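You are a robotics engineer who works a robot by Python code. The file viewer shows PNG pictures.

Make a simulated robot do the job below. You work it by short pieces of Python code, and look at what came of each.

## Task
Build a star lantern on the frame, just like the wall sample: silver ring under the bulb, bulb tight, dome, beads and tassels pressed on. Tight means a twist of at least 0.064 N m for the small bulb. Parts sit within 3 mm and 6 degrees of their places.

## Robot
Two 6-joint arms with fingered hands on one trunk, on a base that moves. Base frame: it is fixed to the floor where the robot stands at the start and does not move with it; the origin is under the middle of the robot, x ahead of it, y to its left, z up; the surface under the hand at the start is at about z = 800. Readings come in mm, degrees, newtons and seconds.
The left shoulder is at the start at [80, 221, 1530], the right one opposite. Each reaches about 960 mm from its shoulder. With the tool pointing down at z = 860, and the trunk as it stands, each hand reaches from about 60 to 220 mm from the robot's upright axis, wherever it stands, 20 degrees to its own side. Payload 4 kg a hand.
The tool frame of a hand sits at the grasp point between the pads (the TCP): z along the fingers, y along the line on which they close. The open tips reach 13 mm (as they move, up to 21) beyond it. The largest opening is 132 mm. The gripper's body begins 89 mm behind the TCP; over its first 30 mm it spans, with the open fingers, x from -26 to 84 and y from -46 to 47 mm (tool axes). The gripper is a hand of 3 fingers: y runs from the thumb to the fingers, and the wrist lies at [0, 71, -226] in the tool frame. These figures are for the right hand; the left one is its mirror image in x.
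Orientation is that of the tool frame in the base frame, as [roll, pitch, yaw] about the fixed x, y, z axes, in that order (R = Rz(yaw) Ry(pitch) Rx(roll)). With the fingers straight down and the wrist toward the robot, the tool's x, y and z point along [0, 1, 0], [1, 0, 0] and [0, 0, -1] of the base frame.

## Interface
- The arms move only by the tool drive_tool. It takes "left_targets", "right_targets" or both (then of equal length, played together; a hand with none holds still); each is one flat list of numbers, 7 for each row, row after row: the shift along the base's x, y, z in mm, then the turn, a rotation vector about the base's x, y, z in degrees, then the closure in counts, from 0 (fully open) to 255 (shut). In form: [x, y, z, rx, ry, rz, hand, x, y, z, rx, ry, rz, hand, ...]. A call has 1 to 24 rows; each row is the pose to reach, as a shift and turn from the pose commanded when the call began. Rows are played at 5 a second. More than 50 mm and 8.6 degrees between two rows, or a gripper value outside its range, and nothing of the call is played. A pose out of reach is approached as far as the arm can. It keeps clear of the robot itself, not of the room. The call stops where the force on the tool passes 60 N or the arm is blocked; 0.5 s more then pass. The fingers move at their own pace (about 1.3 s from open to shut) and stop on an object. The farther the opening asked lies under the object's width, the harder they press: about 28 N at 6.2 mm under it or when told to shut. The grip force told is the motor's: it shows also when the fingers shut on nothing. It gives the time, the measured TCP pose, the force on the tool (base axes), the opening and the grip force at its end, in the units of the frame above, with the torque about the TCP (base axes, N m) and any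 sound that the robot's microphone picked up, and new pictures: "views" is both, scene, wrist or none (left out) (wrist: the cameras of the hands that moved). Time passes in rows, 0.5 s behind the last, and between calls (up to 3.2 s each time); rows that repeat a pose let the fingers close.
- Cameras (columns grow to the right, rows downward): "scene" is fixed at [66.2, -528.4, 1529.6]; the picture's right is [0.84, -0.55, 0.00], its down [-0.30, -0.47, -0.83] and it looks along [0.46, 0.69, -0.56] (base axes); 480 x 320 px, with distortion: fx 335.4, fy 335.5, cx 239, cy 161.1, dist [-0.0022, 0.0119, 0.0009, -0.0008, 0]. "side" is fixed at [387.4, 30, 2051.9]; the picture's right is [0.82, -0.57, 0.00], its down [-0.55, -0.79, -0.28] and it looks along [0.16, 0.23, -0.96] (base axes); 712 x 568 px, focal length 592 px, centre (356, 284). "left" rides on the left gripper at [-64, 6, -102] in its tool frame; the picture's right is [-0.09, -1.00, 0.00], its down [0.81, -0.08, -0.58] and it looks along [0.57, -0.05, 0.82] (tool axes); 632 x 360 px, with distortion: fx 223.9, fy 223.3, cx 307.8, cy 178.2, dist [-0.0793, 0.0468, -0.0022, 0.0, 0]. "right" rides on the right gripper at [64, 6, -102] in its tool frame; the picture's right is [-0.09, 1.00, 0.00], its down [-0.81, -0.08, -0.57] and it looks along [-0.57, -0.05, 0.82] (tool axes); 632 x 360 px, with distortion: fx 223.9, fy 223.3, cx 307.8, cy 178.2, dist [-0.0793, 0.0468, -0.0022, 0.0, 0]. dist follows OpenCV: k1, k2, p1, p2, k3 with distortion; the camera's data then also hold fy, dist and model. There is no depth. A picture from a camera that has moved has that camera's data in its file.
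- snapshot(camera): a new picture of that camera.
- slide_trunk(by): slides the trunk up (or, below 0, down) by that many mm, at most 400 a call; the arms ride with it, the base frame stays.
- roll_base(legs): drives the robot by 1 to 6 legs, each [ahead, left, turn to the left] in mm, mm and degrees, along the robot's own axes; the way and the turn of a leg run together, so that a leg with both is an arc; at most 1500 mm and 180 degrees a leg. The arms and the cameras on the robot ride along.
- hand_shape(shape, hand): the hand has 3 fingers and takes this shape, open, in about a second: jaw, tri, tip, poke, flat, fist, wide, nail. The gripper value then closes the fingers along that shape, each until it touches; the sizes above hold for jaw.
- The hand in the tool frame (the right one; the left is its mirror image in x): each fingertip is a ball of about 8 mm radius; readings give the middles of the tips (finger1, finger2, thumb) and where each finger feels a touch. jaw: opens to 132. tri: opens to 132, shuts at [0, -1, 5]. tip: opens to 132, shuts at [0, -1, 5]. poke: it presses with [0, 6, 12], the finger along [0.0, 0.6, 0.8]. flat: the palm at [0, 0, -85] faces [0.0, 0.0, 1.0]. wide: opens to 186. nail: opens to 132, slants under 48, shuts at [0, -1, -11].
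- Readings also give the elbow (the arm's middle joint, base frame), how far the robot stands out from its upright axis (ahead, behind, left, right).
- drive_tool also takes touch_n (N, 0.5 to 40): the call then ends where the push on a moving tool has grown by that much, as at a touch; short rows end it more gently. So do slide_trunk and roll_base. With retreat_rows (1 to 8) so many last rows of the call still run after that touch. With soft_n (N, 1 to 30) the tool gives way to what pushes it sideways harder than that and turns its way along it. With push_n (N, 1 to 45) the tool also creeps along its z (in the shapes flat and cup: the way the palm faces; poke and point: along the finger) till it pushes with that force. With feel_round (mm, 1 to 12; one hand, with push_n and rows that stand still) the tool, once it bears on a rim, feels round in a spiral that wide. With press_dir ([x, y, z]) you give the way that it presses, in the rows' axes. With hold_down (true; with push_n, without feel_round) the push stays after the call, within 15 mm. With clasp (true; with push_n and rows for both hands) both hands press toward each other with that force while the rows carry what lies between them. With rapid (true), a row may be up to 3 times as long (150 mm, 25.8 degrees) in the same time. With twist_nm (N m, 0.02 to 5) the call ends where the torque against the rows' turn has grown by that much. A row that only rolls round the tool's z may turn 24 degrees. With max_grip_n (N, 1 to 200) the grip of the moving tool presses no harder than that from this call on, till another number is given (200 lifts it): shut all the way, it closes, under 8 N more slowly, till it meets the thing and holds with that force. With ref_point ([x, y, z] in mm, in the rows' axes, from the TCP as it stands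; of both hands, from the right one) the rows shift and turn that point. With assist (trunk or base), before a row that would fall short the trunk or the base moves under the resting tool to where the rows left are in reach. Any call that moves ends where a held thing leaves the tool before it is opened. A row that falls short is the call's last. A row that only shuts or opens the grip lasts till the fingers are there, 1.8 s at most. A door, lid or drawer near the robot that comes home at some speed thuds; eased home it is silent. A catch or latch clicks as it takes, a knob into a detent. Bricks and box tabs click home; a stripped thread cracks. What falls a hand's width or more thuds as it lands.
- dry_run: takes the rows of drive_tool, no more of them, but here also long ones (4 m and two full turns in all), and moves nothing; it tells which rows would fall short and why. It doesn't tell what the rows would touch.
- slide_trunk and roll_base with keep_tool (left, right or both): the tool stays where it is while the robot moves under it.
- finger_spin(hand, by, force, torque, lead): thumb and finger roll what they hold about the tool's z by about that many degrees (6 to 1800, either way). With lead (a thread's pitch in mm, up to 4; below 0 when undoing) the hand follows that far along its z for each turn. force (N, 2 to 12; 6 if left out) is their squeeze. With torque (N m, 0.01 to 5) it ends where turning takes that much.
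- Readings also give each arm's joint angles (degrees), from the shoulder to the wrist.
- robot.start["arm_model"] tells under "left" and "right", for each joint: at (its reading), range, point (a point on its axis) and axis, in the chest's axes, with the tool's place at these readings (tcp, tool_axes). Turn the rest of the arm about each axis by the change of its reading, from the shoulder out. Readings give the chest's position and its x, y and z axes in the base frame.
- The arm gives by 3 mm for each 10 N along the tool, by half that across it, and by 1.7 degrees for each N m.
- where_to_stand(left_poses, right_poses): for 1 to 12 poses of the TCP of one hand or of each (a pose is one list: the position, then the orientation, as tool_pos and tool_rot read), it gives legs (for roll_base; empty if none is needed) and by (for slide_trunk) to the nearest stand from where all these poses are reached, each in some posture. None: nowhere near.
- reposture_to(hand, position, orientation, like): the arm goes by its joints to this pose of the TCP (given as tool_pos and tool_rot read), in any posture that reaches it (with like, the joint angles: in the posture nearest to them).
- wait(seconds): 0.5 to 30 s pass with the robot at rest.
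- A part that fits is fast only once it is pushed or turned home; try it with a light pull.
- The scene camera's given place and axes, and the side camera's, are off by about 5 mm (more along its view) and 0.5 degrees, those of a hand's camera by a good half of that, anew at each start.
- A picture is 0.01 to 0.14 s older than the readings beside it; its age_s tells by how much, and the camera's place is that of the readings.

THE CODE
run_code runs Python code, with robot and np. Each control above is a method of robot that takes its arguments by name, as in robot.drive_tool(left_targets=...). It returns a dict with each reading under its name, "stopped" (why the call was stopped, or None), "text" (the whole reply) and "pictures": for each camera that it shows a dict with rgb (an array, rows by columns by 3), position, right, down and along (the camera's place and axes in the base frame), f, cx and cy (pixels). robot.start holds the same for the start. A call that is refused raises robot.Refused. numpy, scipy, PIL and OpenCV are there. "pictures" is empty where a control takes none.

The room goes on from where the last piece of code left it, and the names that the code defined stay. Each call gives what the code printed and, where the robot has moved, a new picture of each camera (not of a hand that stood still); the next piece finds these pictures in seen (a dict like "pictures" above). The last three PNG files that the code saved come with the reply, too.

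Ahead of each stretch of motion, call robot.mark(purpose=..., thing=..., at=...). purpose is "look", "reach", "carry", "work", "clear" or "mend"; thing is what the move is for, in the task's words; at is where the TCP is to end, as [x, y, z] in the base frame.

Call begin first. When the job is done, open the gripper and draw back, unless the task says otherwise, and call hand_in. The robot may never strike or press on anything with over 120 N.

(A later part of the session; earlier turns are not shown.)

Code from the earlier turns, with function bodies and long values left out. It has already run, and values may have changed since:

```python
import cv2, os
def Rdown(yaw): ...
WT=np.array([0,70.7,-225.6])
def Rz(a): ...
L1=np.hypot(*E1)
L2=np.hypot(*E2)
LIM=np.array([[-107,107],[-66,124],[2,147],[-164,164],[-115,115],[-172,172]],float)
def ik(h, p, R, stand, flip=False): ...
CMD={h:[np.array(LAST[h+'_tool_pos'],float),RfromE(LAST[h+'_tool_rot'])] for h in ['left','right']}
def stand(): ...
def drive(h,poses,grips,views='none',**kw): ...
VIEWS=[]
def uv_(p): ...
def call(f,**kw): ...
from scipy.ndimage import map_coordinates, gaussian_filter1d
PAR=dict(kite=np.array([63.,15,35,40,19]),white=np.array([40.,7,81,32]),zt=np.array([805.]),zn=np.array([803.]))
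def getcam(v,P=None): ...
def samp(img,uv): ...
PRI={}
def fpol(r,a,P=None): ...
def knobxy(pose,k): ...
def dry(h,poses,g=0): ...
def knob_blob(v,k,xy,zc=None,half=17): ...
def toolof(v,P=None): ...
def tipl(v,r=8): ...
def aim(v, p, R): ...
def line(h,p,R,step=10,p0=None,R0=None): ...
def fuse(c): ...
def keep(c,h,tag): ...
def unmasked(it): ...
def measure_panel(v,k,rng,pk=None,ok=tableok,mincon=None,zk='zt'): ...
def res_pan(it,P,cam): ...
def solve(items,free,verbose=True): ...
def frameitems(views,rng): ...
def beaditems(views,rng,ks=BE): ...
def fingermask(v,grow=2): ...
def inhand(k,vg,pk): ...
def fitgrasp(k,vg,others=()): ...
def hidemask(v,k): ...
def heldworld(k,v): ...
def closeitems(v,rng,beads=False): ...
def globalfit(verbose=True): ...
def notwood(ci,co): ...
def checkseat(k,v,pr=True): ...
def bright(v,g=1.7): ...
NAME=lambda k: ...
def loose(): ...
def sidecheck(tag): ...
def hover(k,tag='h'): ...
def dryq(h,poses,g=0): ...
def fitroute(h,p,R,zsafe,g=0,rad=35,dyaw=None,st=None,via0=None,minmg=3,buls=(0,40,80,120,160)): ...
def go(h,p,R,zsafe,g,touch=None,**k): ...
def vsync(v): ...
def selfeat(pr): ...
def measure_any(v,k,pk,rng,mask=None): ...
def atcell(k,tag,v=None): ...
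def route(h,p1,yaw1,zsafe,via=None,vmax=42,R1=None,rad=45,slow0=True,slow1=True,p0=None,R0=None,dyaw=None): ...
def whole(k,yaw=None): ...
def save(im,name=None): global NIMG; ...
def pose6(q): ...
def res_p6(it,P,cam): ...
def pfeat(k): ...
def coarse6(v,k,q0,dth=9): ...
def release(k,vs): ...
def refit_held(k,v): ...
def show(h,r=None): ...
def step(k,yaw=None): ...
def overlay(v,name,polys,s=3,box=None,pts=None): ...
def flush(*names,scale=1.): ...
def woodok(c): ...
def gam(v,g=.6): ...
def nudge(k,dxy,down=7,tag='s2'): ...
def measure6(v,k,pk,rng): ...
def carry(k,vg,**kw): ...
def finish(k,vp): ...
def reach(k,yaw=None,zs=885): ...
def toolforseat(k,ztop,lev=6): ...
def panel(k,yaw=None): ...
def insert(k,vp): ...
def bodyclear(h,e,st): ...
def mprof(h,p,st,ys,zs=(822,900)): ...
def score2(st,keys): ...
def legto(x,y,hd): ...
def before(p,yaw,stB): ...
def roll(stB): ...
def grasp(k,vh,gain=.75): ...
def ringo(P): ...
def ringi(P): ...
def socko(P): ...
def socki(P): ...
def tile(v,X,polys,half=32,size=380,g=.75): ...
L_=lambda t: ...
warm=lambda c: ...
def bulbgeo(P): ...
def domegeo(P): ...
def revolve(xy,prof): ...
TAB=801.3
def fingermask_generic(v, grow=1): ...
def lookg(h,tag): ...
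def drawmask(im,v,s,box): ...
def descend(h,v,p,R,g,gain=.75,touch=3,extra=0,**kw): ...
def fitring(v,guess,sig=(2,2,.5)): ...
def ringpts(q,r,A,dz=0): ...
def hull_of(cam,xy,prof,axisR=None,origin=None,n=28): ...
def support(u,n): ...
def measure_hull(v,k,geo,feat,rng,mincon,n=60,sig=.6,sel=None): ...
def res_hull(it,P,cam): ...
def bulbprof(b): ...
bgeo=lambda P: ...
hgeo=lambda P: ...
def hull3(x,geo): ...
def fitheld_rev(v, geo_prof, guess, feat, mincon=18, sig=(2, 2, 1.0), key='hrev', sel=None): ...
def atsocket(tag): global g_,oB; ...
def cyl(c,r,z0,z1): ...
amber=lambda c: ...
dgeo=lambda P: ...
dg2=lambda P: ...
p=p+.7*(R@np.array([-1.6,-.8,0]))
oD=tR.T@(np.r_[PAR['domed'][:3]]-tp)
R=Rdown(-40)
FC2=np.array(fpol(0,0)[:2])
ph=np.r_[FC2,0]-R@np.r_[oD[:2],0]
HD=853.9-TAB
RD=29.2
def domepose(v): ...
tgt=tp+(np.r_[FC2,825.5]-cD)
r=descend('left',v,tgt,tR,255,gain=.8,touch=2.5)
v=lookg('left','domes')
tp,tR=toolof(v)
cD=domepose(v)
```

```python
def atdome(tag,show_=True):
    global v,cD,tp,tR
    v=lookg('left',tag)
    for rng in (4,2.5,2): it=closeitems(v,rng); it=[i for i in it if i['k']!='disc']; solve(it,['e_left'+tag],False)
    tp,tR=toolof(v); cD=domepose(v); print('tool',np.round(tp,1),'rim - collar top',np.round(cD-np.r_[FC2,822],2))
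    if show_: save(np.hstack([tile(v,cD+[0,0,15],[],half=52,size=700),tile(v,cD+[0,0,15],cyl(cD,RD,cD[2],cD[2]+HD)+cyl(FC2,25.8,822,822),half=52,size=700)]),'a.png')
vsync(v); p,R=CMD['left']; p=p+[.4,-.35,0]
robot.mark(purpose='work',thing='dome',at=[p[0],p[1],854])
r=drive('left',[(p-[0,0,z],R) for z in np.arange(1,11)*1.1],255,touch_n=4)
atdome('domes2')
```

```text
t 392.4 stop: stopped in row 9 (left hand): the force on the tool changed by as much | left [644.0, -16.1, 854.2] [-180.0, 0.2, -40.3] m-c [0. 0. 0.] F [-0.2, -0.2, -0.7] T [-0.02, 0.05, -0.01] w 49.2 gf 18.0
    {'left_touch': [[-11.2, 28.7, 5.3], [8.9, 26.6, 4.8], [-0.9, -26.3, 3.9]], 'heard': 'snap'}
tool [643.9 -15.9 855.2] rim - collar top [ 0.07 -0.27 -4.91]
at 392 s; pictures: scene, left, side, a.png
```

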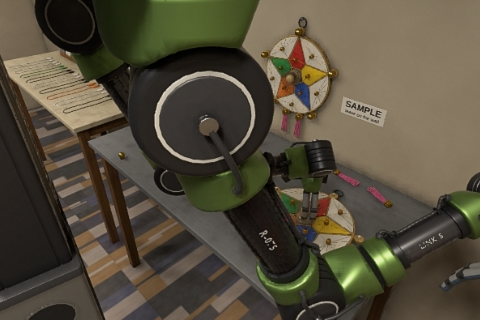

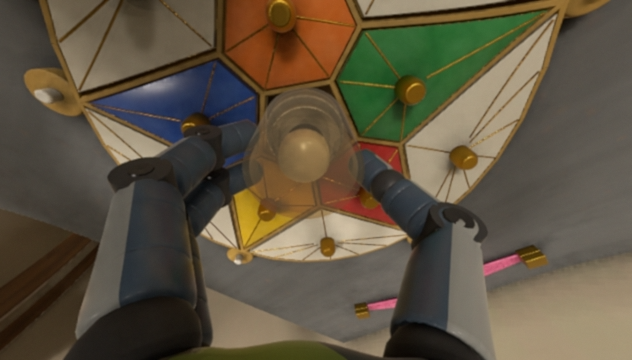

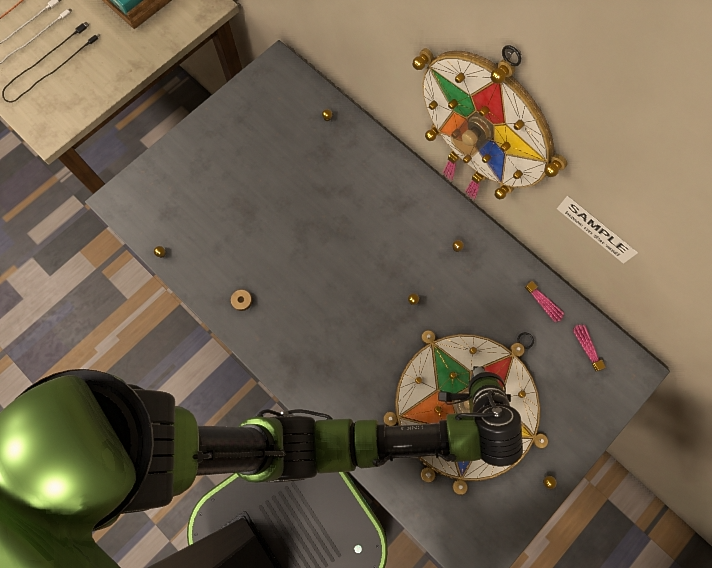

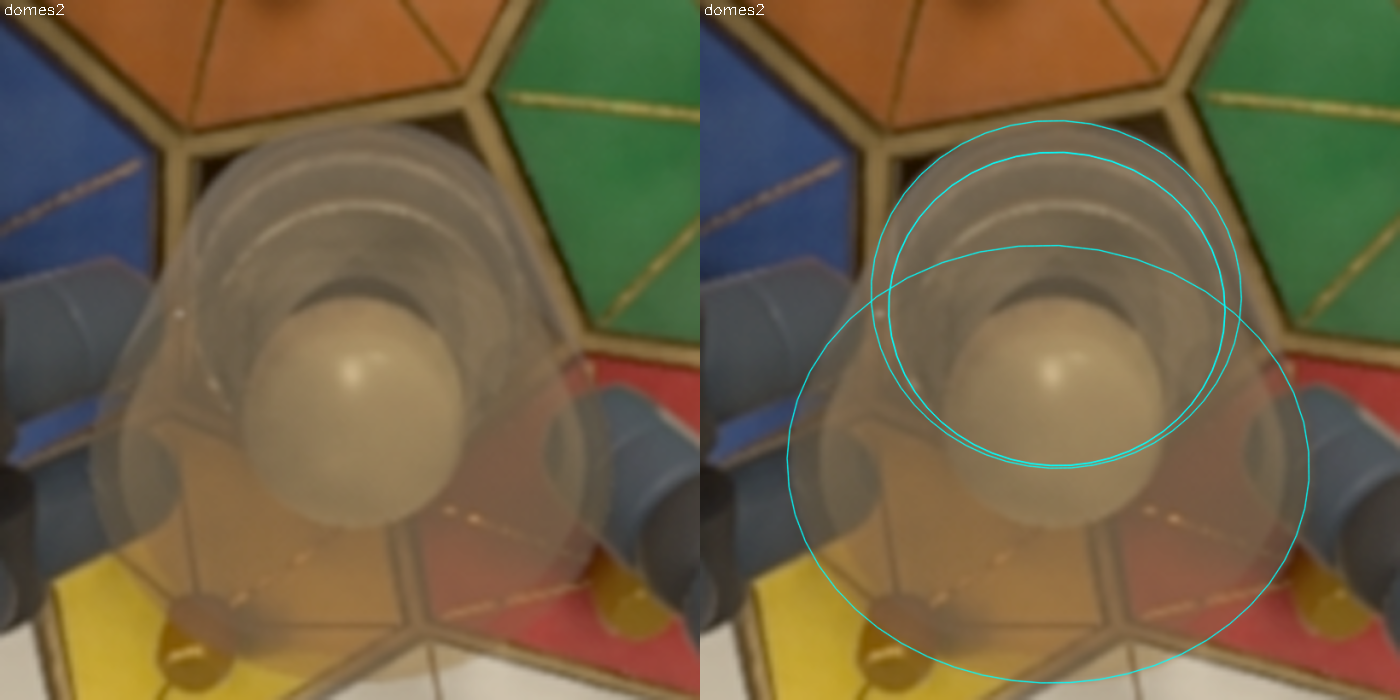

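```python
p,R=CMD['left']
r=drive('left',[(p,R)]*6,255,push_n=9)
atdome('domes3',False)
p,R=CMD['left']
r=drive('left',[(p+[0,0,z],R) for z in (1,2,3,3.6,4.2,4.2,4.2)],255)
atdome('domes4')
```

```text
t 393.7 stop: - | left [643.9, -16.8, 854.3] [-179.9, 0.1, -40.3] m-c [0. 0. 0.] F [-2.27, 1.25, 7.5] T [0.03, 0.01, -0.01] w 49.2 gf 18.2
    {'left_touch': [[-10.9, 28.3, 5.4], [8.2, 26.3, 4.3], [-1.1, -27.4, 3.4]]}
tool [644.  -16.1 854.5] rim - collar top [ 0.27 -0.41 -5.57]
t 395.2 stop: - | left [643.8, -16.6, 854.8] [-180.0, 0.2, -40.3] m-c [-0.1  0.2 -3.7] F [-1.17, -0.09, 0.39] T [0.05, -0.02, 0.01] w 49.6 gf 18.4
    {'left_touch': [[-10.9, 27.9, 5.6], [9.3, 26.7, 5.1], [-1.4, -27.8, 3.3]]}
tool [644.  -15.9 855.1] rim - collar top [ 0.18 -0.26 -4.95]
at 395 s; pictures: scene, side, a.png
```

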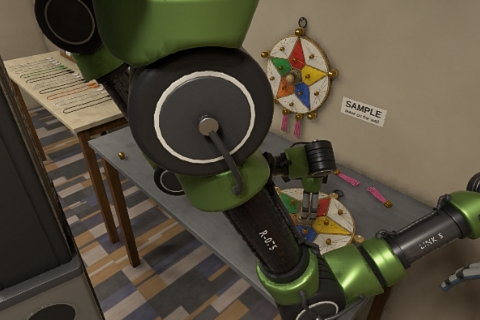

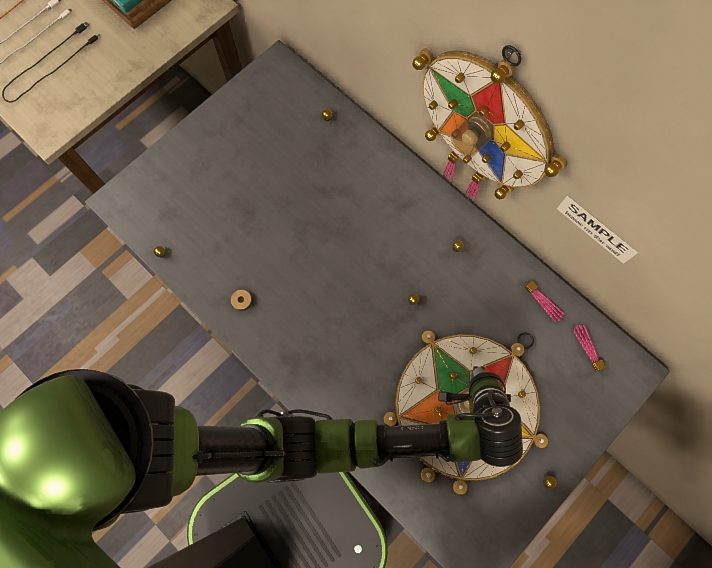

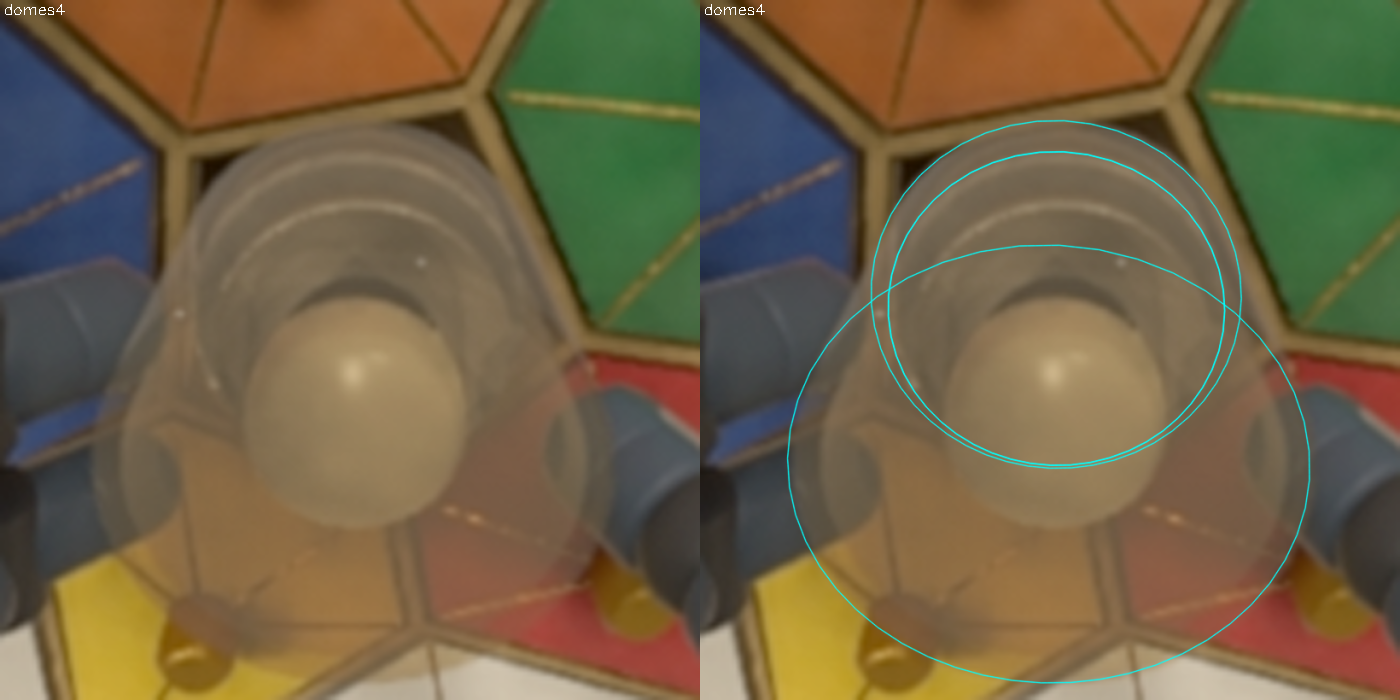

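```python
p,R=CMD['left']
r=drive('left',[(p+[0,0,z],R) for z in np.arange(1,8)*.5],255,touch_n=2.2)
r=call('wait',seconds=.6); show('left',r)
atdome('domes5',False)
```

```text
t 396.5 stop: stopped in row 4 (left hand): the force on the tool changed by as much | left [643.8, -16.6, 854.9] [-179.9, 0.2, -40.3] m-c [0. 0. 0.] F [-1.3, -0.5, -2.1] T [0.06, 0.01, -0.01] w 49.2 gf 17.5
    {'left_touch': [[-10.6, 27.6, 5.2], [9.2, 26.9, 3.0], [-1.5, -26.4, 4.3]]}
t 397.1 stop: - | left [643.7, -16.5, 854.9] [-180.0, 0.2, -40.3] m-c [-0.1  0.1  0. ] F [-0.29, -1.04, -1.91] T [0.01, 0.0, 0.02] w 49.2 gf 18.6
    {'left_touch': [[-11.6, 28.2, 5.1], [9.4, 26.5, 3.5], [-0.6, -26.6, 3.3]]}
tool [644.  -15.8 855.3] rim - collar top [ 0.16 -0.15 -4.81]
at 397 s; pictures: scene, side
```

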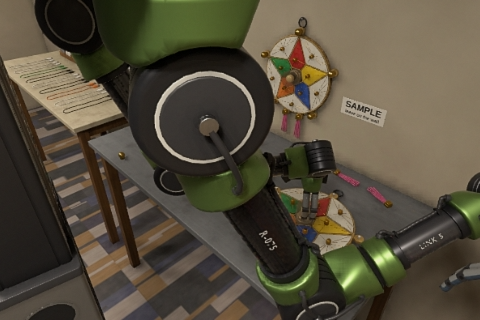

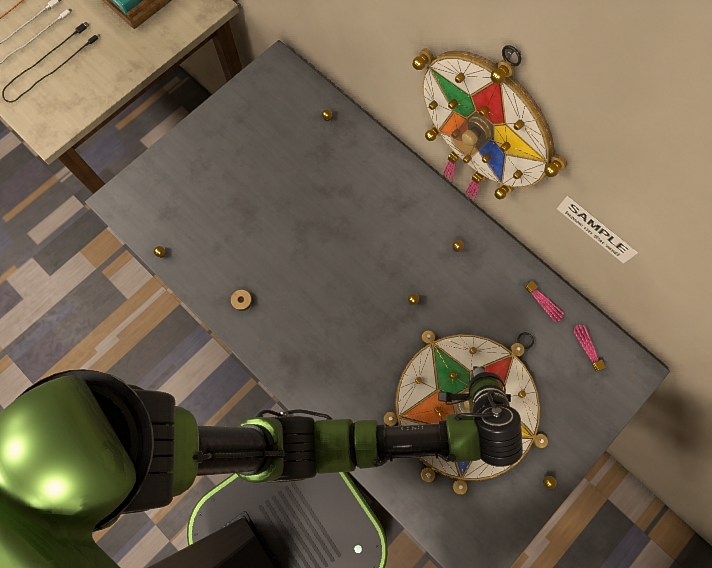

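```python
print(LIM, L1, L2, WT)
st=stand(); ya=np.arange(-110,41,10)
np.set_printoptions(linewidth=200,suppress=True)
print('     ',ya)
for k in ('b1','b3','b4','b2','b5'): print(k,np.round(mprof('left',PAR[k],st,ya,(822,880))).astype(int))
for a in (0,72,144,-144,-72): print(a,np.round(mprof('left',fpol(161.8,a),st,ya,(831,880))).astype(int))
def viewsof(X,n=10,maxang=1.25):
    L=[]
    for w in VIEWS if not hasattr(VIEWS,'keys') else VIEWS.values():
        cam=getcam(w); c=cam.R@(X-cam.p)
        if c[2]<30 or np.hypot(c[0],c[1])/c[2]>maxang: continue
        u=cam.proj(X)[0]
        if 15<u[0]<617 and 15<u[1]<335 and not ('mask' in w and w['mask'][int(u[1]),int(u[0])]): L.append((np.linalg.norm(X-cam.p),w))
    L.sort(key=lambda a:a[0]); return L[:n]
for nm,X in (('a.png',np.array([908,108,810.])),('b.png',np.array([917,-107,810.]))):
    L=viewsof(X); print([(round(a),w['h'],w['tag']) for a,w in L])
    ims=[tile(w,X,[],half=70,size=380) for a,w in L]
    while len(ims)<10: ims.append(ims[0]*0)
    save(np.vstack([np.hstack(ims[:5]),np.hstack(ims[5:])]),nm)
```

```text
[[-107.  107.]
 [ -66.  124.]
 [   2.  147.]
 [-164.  164.]
 [-115.  115.]
 [-172.  172.]] 376.9204160031664 344.1410902522394 [   0.    70.7 -225.6]
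      [-110 -100  -90  -80  -70  -60  -50  -40  -30  -20  -10    0   10   20   30   40]
b1 [-50 -50 -50 -50 -50 -50 -50 -50 -50 -50  -6   6  18  29  36  31]
b3 [-50 -50 -50  -6   8  21  20  17  11 -13 -23 -34 -45 -55 -65 -75]
b4 [-50 -50 -50  -3   9  20  31  36  31  25  20  14   8   3  -2  -7]
b2 [-144 -134 -125 -118 -113 -109 -108 -108 -111 -116 -122 -130 -139 -150 -161 -172]
b5 [ 17  27  24  21  17  10 -16 -26 -37 -47 -56 -65 -72 -78 -82 -85]
0 [-50  -2  11  24  29  26  23  19  13 -12 -23 -33 -43 -52 -60 -66]
72 [-50 -50  -3   9  20  31  35  30  24  18  13   7   1  -4  -9 -13]
144 [ -5   8  20  24  25  27  21  15   8   2  -4  -9 -15 -20 -24 -28]
-144 [ 18  29  35  30  25  19  13   7   2  -4  -9 -13 -17 -21 -23 -24]
-72 [  8  21  30  28  26  22  17  10 -16 -26 -36 -45 -53 -60 -66 -69]
[(266, 'left', 'W5s'), (271, 'left', 'W5p'), (277, 'left', 'ringg'), (278, 'left', 'ringd'), (286, 'left', 'ringh'), (292, 'left', 'redp'), (356, 'left', 'ringp'), (358, 'left', 'domes3'), (358, 'left', 'domes4'), (358, 'left', 'domes2')]
[(229, 'left', 'W3s'), (229, 'left', 'W3r'), (233, 'left', 'W3p2'), (234, 'left', 'W3p'), (317, 'left', 'yellows'), (322, 'left', 'redr'), (322, 'left', 'yellowp'), (323, 'left', 'reds'), (331, 'left', 'redp'), (350, 'left', 'W5s')]
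at 397 s; pictures: a.png, b.png
```

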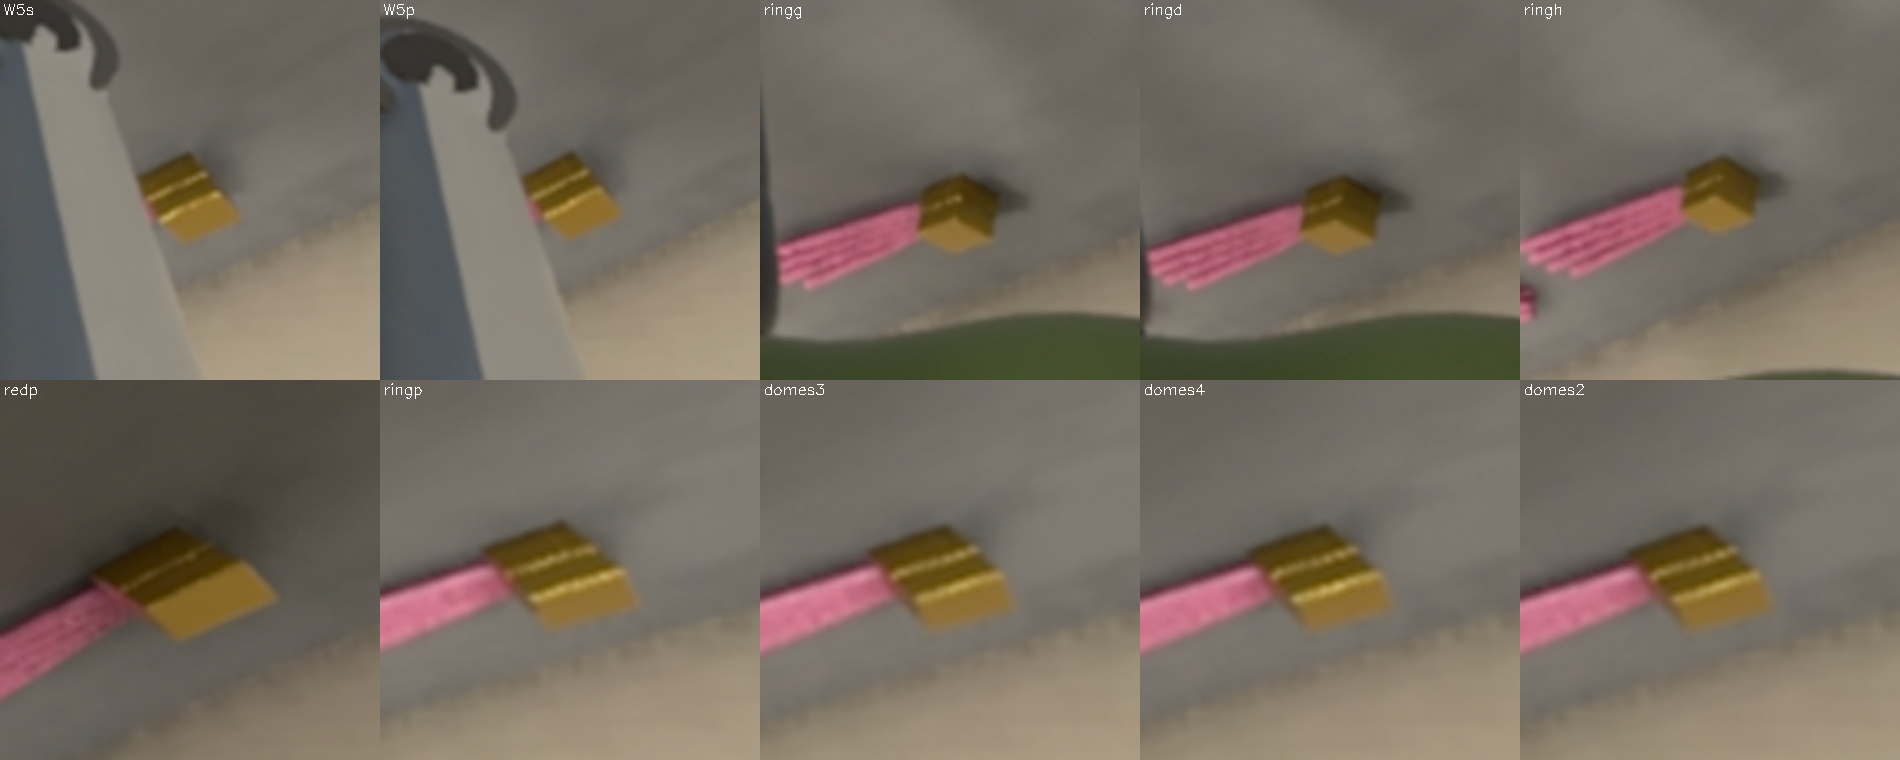

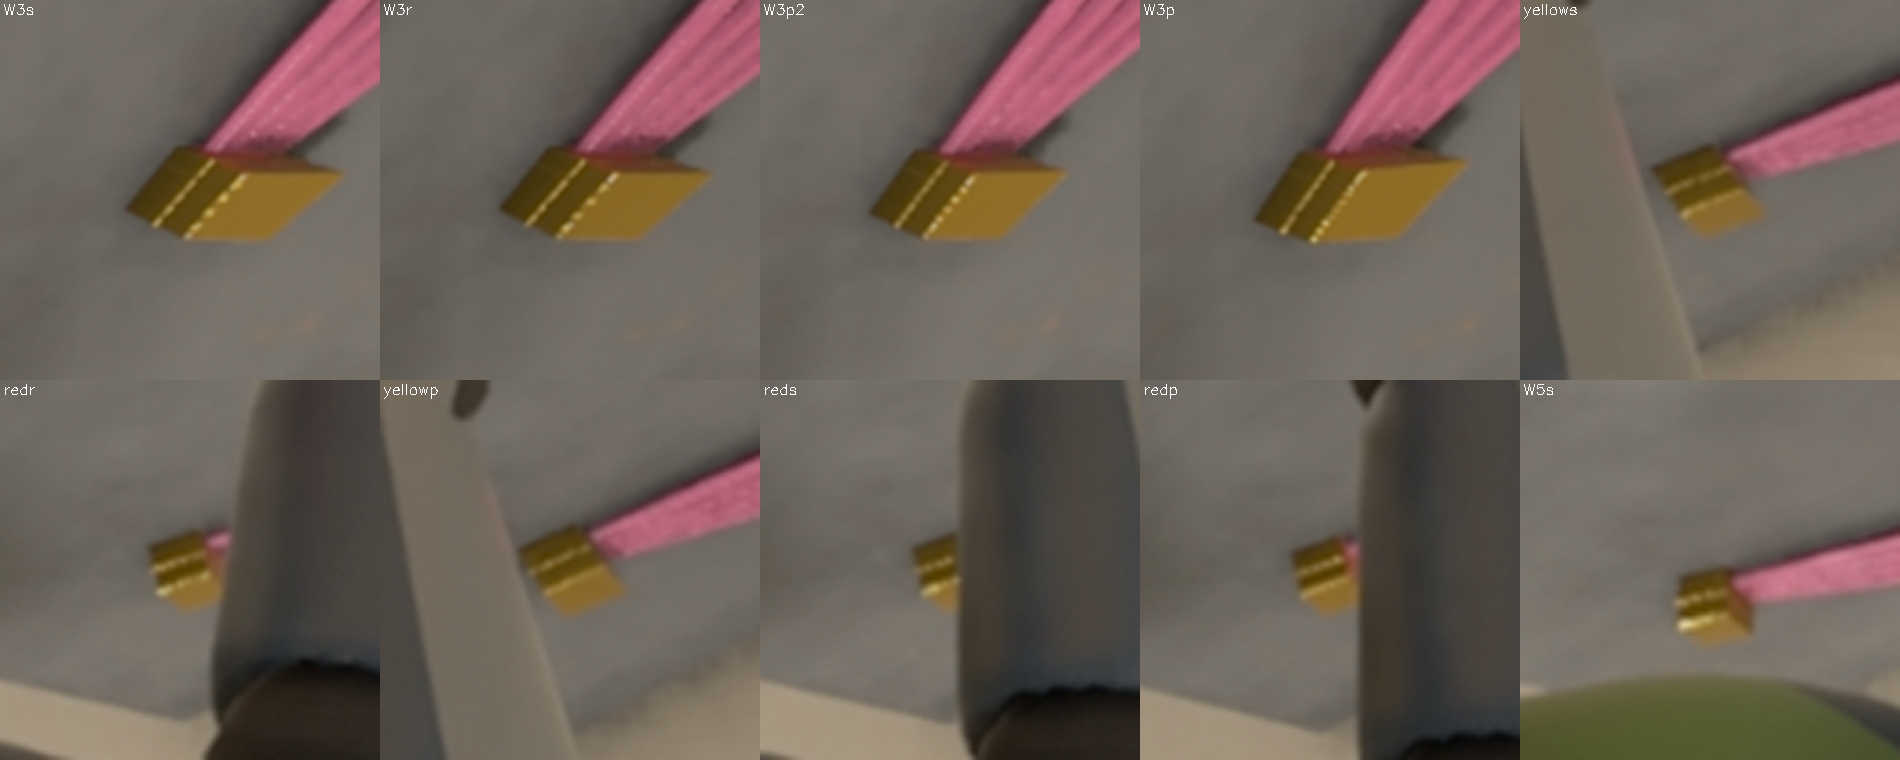

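```python
from scipy.spatial import ConvexHull
def boxpts(x,y,a,z0,L,W,H):
    return np.array([np.r_[np.array([x,y])+(Rz(a)@[i*L/2,j*W/2,0])[:2],z0+k*H] for k in(0,1) for i,j in((1,1),(-1,1),(-1,-1),(1,-1))])
def boxlines(B): return [B[[0,1,2,3,0]],B[[4,5,6,7,4]]]+[B[[i,i+4]] for i in range(4)]
def tasgeo(k):
    return lambda P: boxpts(P[k][0],P[k][1],P[k][2],TAB,*P['tas'])
goldp=lambda c:c[...,1]-c[...,2]
def silh(cam,B):
    n=(cam.R@(B-cam.p).T).T; h=ConvexHull(n[:,:2]/n[:,2:]).vertices; return [(h[i],h[(i+1)%len(h)]) for i in range(len(h))]
def res_box(it,P,cam):
    B=it['geo'](P); X=B[it['I']]+(B[it['J']]-B[it['I']])*it['T'][:,None]; return ((cam.proj(X)-it['uv'])*it['n']).sum(1)/it['sig']
def measure_box(v,k,geo,rng,mincon=14,sig=.6,feat=goldp,skipbottom=False):
    cam=getcam(v); B=geo(PAR); img=v['rgb'].astype(float); H,W=img.shape[:2]; c=cam.proj(B).mean(0); ts=np.arange(-rng-3,rng+3.01,.25); out=[]
    for i,j in silh(cam,B):
        if skipbottom and i<4 and j<4: continue
        ua,ub=cam.proj(B[[i,j]]); l=np.linalg.norm(ub-ua)
        if l<5: continue
        d=(ub-ua)/l; nn=np.array([d[1],-d[0]]); nn*=np.sign(nn@((ua+ub)/2-c))
        for t in np.linspace(2/l,1-2/l,int(np.clip(l/2.5,2,12))):
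            p=cam.proj(B[i]+(B[j]-B[i])*t)[0]
            if not(4<p[0]<W-5 and 4<p[1]<H-5): continue
            pr=np.mean([samp(img,p+ts[:,None]*nn+o*d) for o in(-.7,0,.7)],0); f=feat(pr); g=-gaussian_filter1d(f,2.5,order=1); g[:12]=0;g[-12:]=0; q=int(g.argmax())
            if q<=12 or q>=len(ts)-13 or f[q-10]-f[q+10]<mincon: continue
            dq=.5*(g[q-1]-g[q+1])/(g[q-1]-2*g[q]+g[q+1]-1e-12); uv=p+(ts[q]+dq*.25)*nn
            if 'mask' in v and v['mask'][int(np.clip(round(uv[1]),0,H-1)),int(np.clip(round(uv[0]),0,W-1))]: continue
            out.append((i,j,t,*uv,*nn))
    if len(out)<5: return None
    o=np.array(out); return dict(v=v,type='box',k=k,fn=res_box,geo=geo,I=o[:,0].astype(int),J=o[:,1].astype(int),T=o[:,2],uv=o[:,3:5],n=o[:,5:7],sig=sig)
PAR['t1']=np.array([908,108,-87.]); PAR['t2']=np.array([917,-107,80.]); PAR['tas']=np.array([20,20,20.])
TV={'t1':[w for a,w in viewsof(np.array([908,108,810.]),14)],'t2':[w for a,w in viewsof(np.array([917,-107,810.]),14)]}
ims=[]
for k in TV:
    ims.append(np.hstack([tile(w,np.r_[PAR[k][:2],810],boxlines(tasgeo(k)(PAR)),half=55,size=380) for w in TV[k][0:10:2]]))
save(np.vstack(ims),'a.png')
```

```text
at 397 s; pictures: a.png
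```

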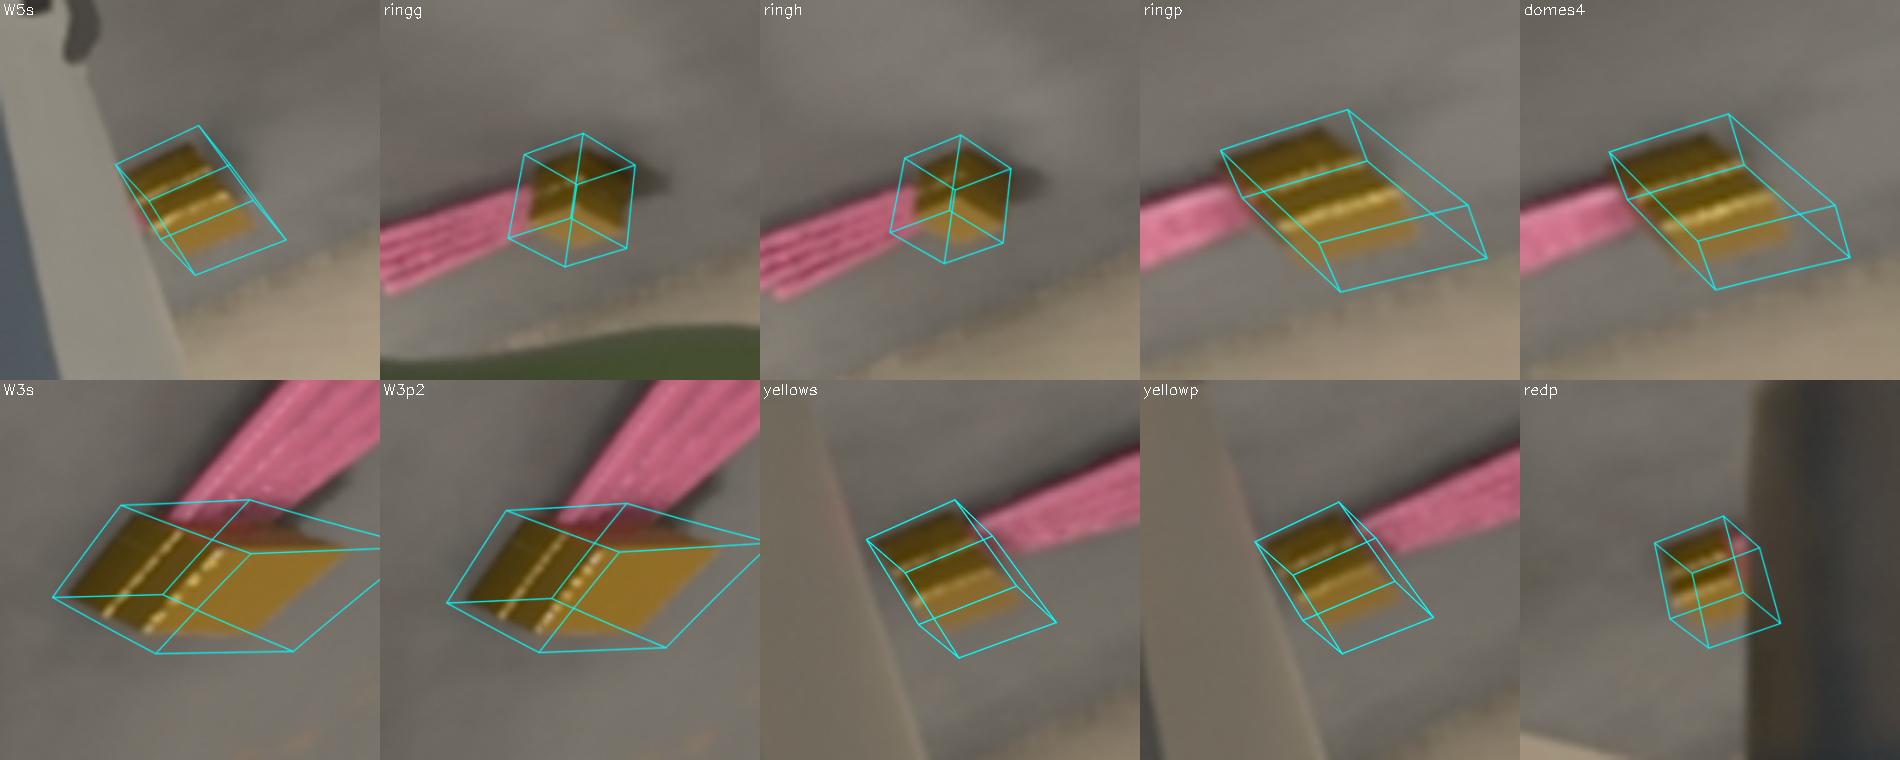

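```python
PAR['tas']=np.array([16,16,16.]); PRI['tas']=(PAR['tas'].copy(),np.array([3,3,3.]))
for k in TV: PRI[k]=(PAR[k].copy(),np.array([5,5,6.]))
ek=['e_left'+w['tag'] for k in TV for w in TV[k]]; keep_={k:PAR[k].copy() for k in ek}
for rng in (4,3,2):
    it=[measure_box(w,k,tasgeo(k),rng) for k in TV for w in TV[k]]
    solve(it,['t1','t2','tas'],rng==2)
ims=[]
for k in TV:
    ims.append(np.hstack([tile(w,np.r_[PAR[k][:2],810],boxlines(tasgeo(k)(PAR)),half=55,size=380) for w in TV[k][0:10:2]]))
save(np.vstack(ims),'a.png')
# threads in the side view
sd=sidecheck('sd2')
def thr(k,L=85,W=14): 
    x,y,a=PAR[k]; return [np.array([np.r_[np.array([x,y])+(Rz(a)@[l,0,0])[:2],808] for l in (0,L)])]
save(np.hstack([tile(sd,np.r_[PAR[k][:2]+(Rz(PAR[k][2])@[40,0,0])[:2],810],boxlines(tasgeo(k)(PAR))+thr(k),half=70,size=600) for k in TV]),'b.png')
```

```text
t1 [912.57 106.2  -84.03] +- [0.11 0.05 0.44]
t2 [ 919.56 -109.62   76.49] +- [0.08 0.06 0.43]
tas [16.14 17.93 13.49] +- [0.08 0.16 0.09]
rms 0.79 n 842
at 397 s; pictures: a.png, b.png
```

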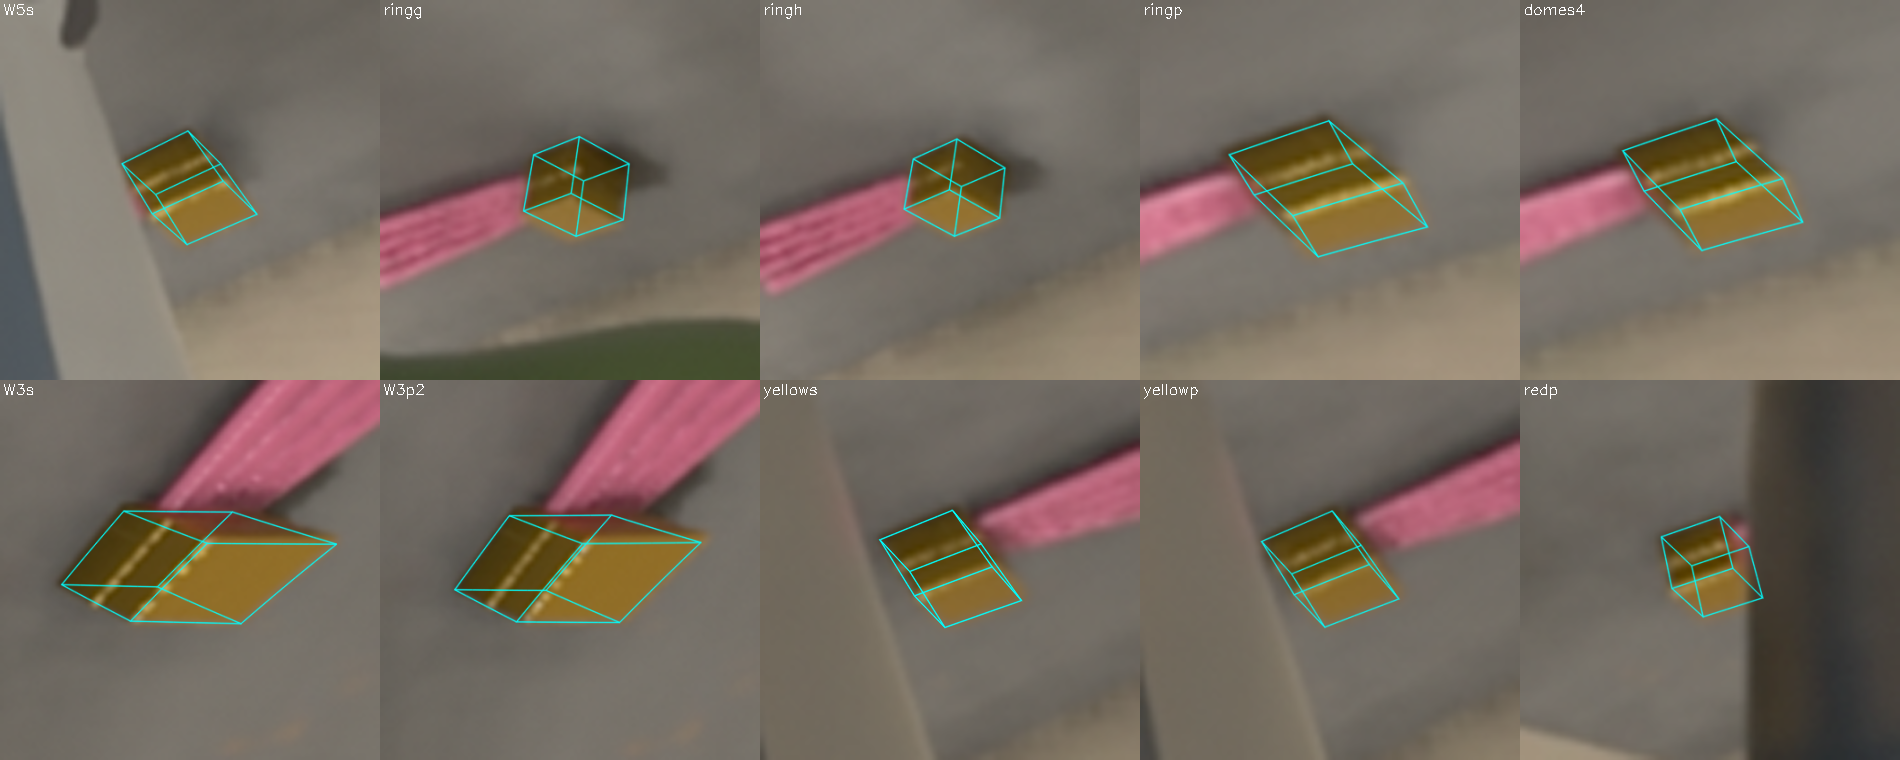

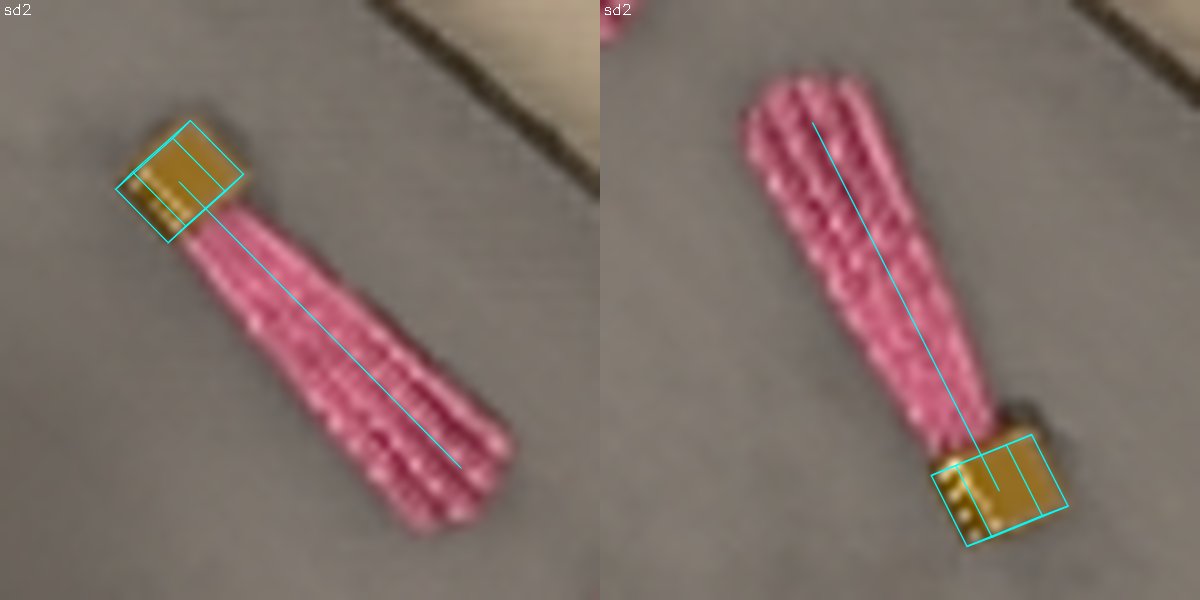

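```python
print(PAR['fgeo'],PAR['zr'])
TP={'A':np.array(fpol(161.8,168)[:2]),'B':np.array(fpol(161.8,-168)[:2])}; print(TP)
def marg(h,xy,yaw,st,win,zs=(816,880)):
    m=1e9
    for z in zs:
        q,mg,e=ik(h,[xy[0],xy[1],z],Rdown(yaw),st)
        if q is None: return mg
        mg=min(mg,(q[2]-12)*.7,bodyclear(h,e,st)/2)
        if ((q[5]>0)==(h=='left'))!=(win=='other'): mg=-50
        m=min(m,mg)
    return m
import itertools,time
t0=time.time()
ST=[(x,y,hd,z) for x in range(100,341,40) for y in range(-380,421,50) for hd in (-30,-10,10,30,50) for z in (1290,1350,1410) if uv_([x,y])[0]<=300]
print(len(ST))
TA={'t1':-85.,'t2':77.5}
RES={}
for h in ('left','right'):
  for fl in (0,180):
    for k in ('t1','t2'): RES[h,fl,k]=np.array([marg(h,PAR[k],TA[k]+fl,s,'own',(816,)) for s in ST])
    for k in TP: RES[h,fl,k]=np.array([marg(h,TP[k],191.08+fl,s,'own',(826,)) for s in ST])
print(time.time()-t0)
for h in ('left','right'):
  for fl in (0,180):
    print(h,fl,{k:(int(RES[h,fl,k].max()),int((RES[h,fl,k]>5).sum())) for k in ('t1','t2','A','B')})
    for k in ('t1','t2'):
      for P_ in TP:
        m=np.minimum(RES[h,fl,k],RES[h,fl,P_]); i=m.argmax()
        if m[i]>-15: print('    ',k,P_,round(m[i],1),ST[i],(m>3).sum())
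```

```text
[145.98256933  67.91863731  36.206521  ] [816.12555342]
{'A': array([479.71956585, -12.95990839]), 'B': array([492.65368331, -78.9851841 ])}
Traceback (most recent call last):
  File "code106", line 14, in <module>
    ST=[(x,y,hd,z) for x in range(100,341,40) for y in range(-380,421,50) for hd in (-30,-10,10,30,50) for z in (1290,1350,1410) if uv_([x,y])[0]<=300]
                                                                                                                                    ~~~^^^^^^^
  File "code9", line 3, in uv_
    p=np.atleast_2d(p); return p@Rz(10)
                               ~^~~~~~~
ValueError: matmul: Input operand 1 has a mismatch in its core dimension 0, with gufunc signature (n?,k),(k,m?)->(n?,m?) (size 3 is different from 2)
at 397 s; pictures: none, as the robot has not moved
```

```python
UU=lambda p:p[0]*np.cos(np.radians(10.5))+p[1]*np.sin(np.radians(10.5))
t0=time.time()
ST=[(x,y,hd,z) for x in range(60,381,40) for y in range(-380,421,50) for hd in (-30,-10,10,30,50) for z in (1290,1350,1410) if UU([x,y])<=300]
print(len(ST))
TA={'t1':-85.,'t2':77.5}
RES={}
for h in ('left','right'):
  for fl in (0,180):
    for k in ('t1','t2'): RES[h,fl,k]=np.array([marg(h,PAR[k],TA[k]+fl,s,'own',(816,)) for s in ST])
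    for k in TP: RES[h,fl,k]=np.array([marg(h,TP[k],191.08+fl,s,'own',(826,)) for s in ST])
print(time.time()-t0)
for h in ('left','right'):
  for fl in (0,180):
    print(h,fl,{k:(int(RES[h,fl,k].max()),int((RES[h,fl,k]>5).sum())) for k in ('t1','t2','A','B')})
    for k in ('t1','t2'):
      for P_ in TP:
        m=np.minimum(RES[h,fl,k],RES[h,fl,P_]); i=m.argmax()
        if m[i]>-15: print('    ',k,P_,round(m[i],1),ST[i],(m>3).sum())
p0_=robot.start['pictures']
save(np.hstack([cv2.resize(p0_['scene']['rgb'],(852,568)),p0_['side']['rgb']]),'a.png')
```

```text
1665
4.32569146156311
left 0 {'t1': (37, 263), 't2': (4, 0), 'A': (17, 4), 'B': (11, 7)}
     t1 A 10.6 (300, 20, -30, 1410) 2
     t1 B 7.1 (300, 20, -30, 1410) 3
left 180 {'t1': (6, 1), 't2': (31, 135), 'A': (25, 180), 'B': (21, 98)}
     t1 A 6.2 (260, -330, -30, 1410) 1
     t1 B 3.4 (300, -330, -10, 1410) 2
     t2 A -6.7 (220, -180, 10, 1410) 0
     t2 B -10.1 (60, -130, -30, 1410) 0
right 0 {'t1': (30, 130), 't2': (11, 15), 'A': (8, 1), 'B': (0, 0)}
right 180 {'t1': (6, 2), 't2': (25, 114), 'A': (44, 899), 'B': (44, 825)}
     t1 A 6.2 (260, -30, 30, 1410) 3
     t1 B 6.2 (260, -30, 30, 1410) 2
     t2 A -6.6 (60, 120, 50, 1410) 0
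     t2 B -10.1 (60, 170, 30, 1410) 0
at 397 s; pictures: a.png
```

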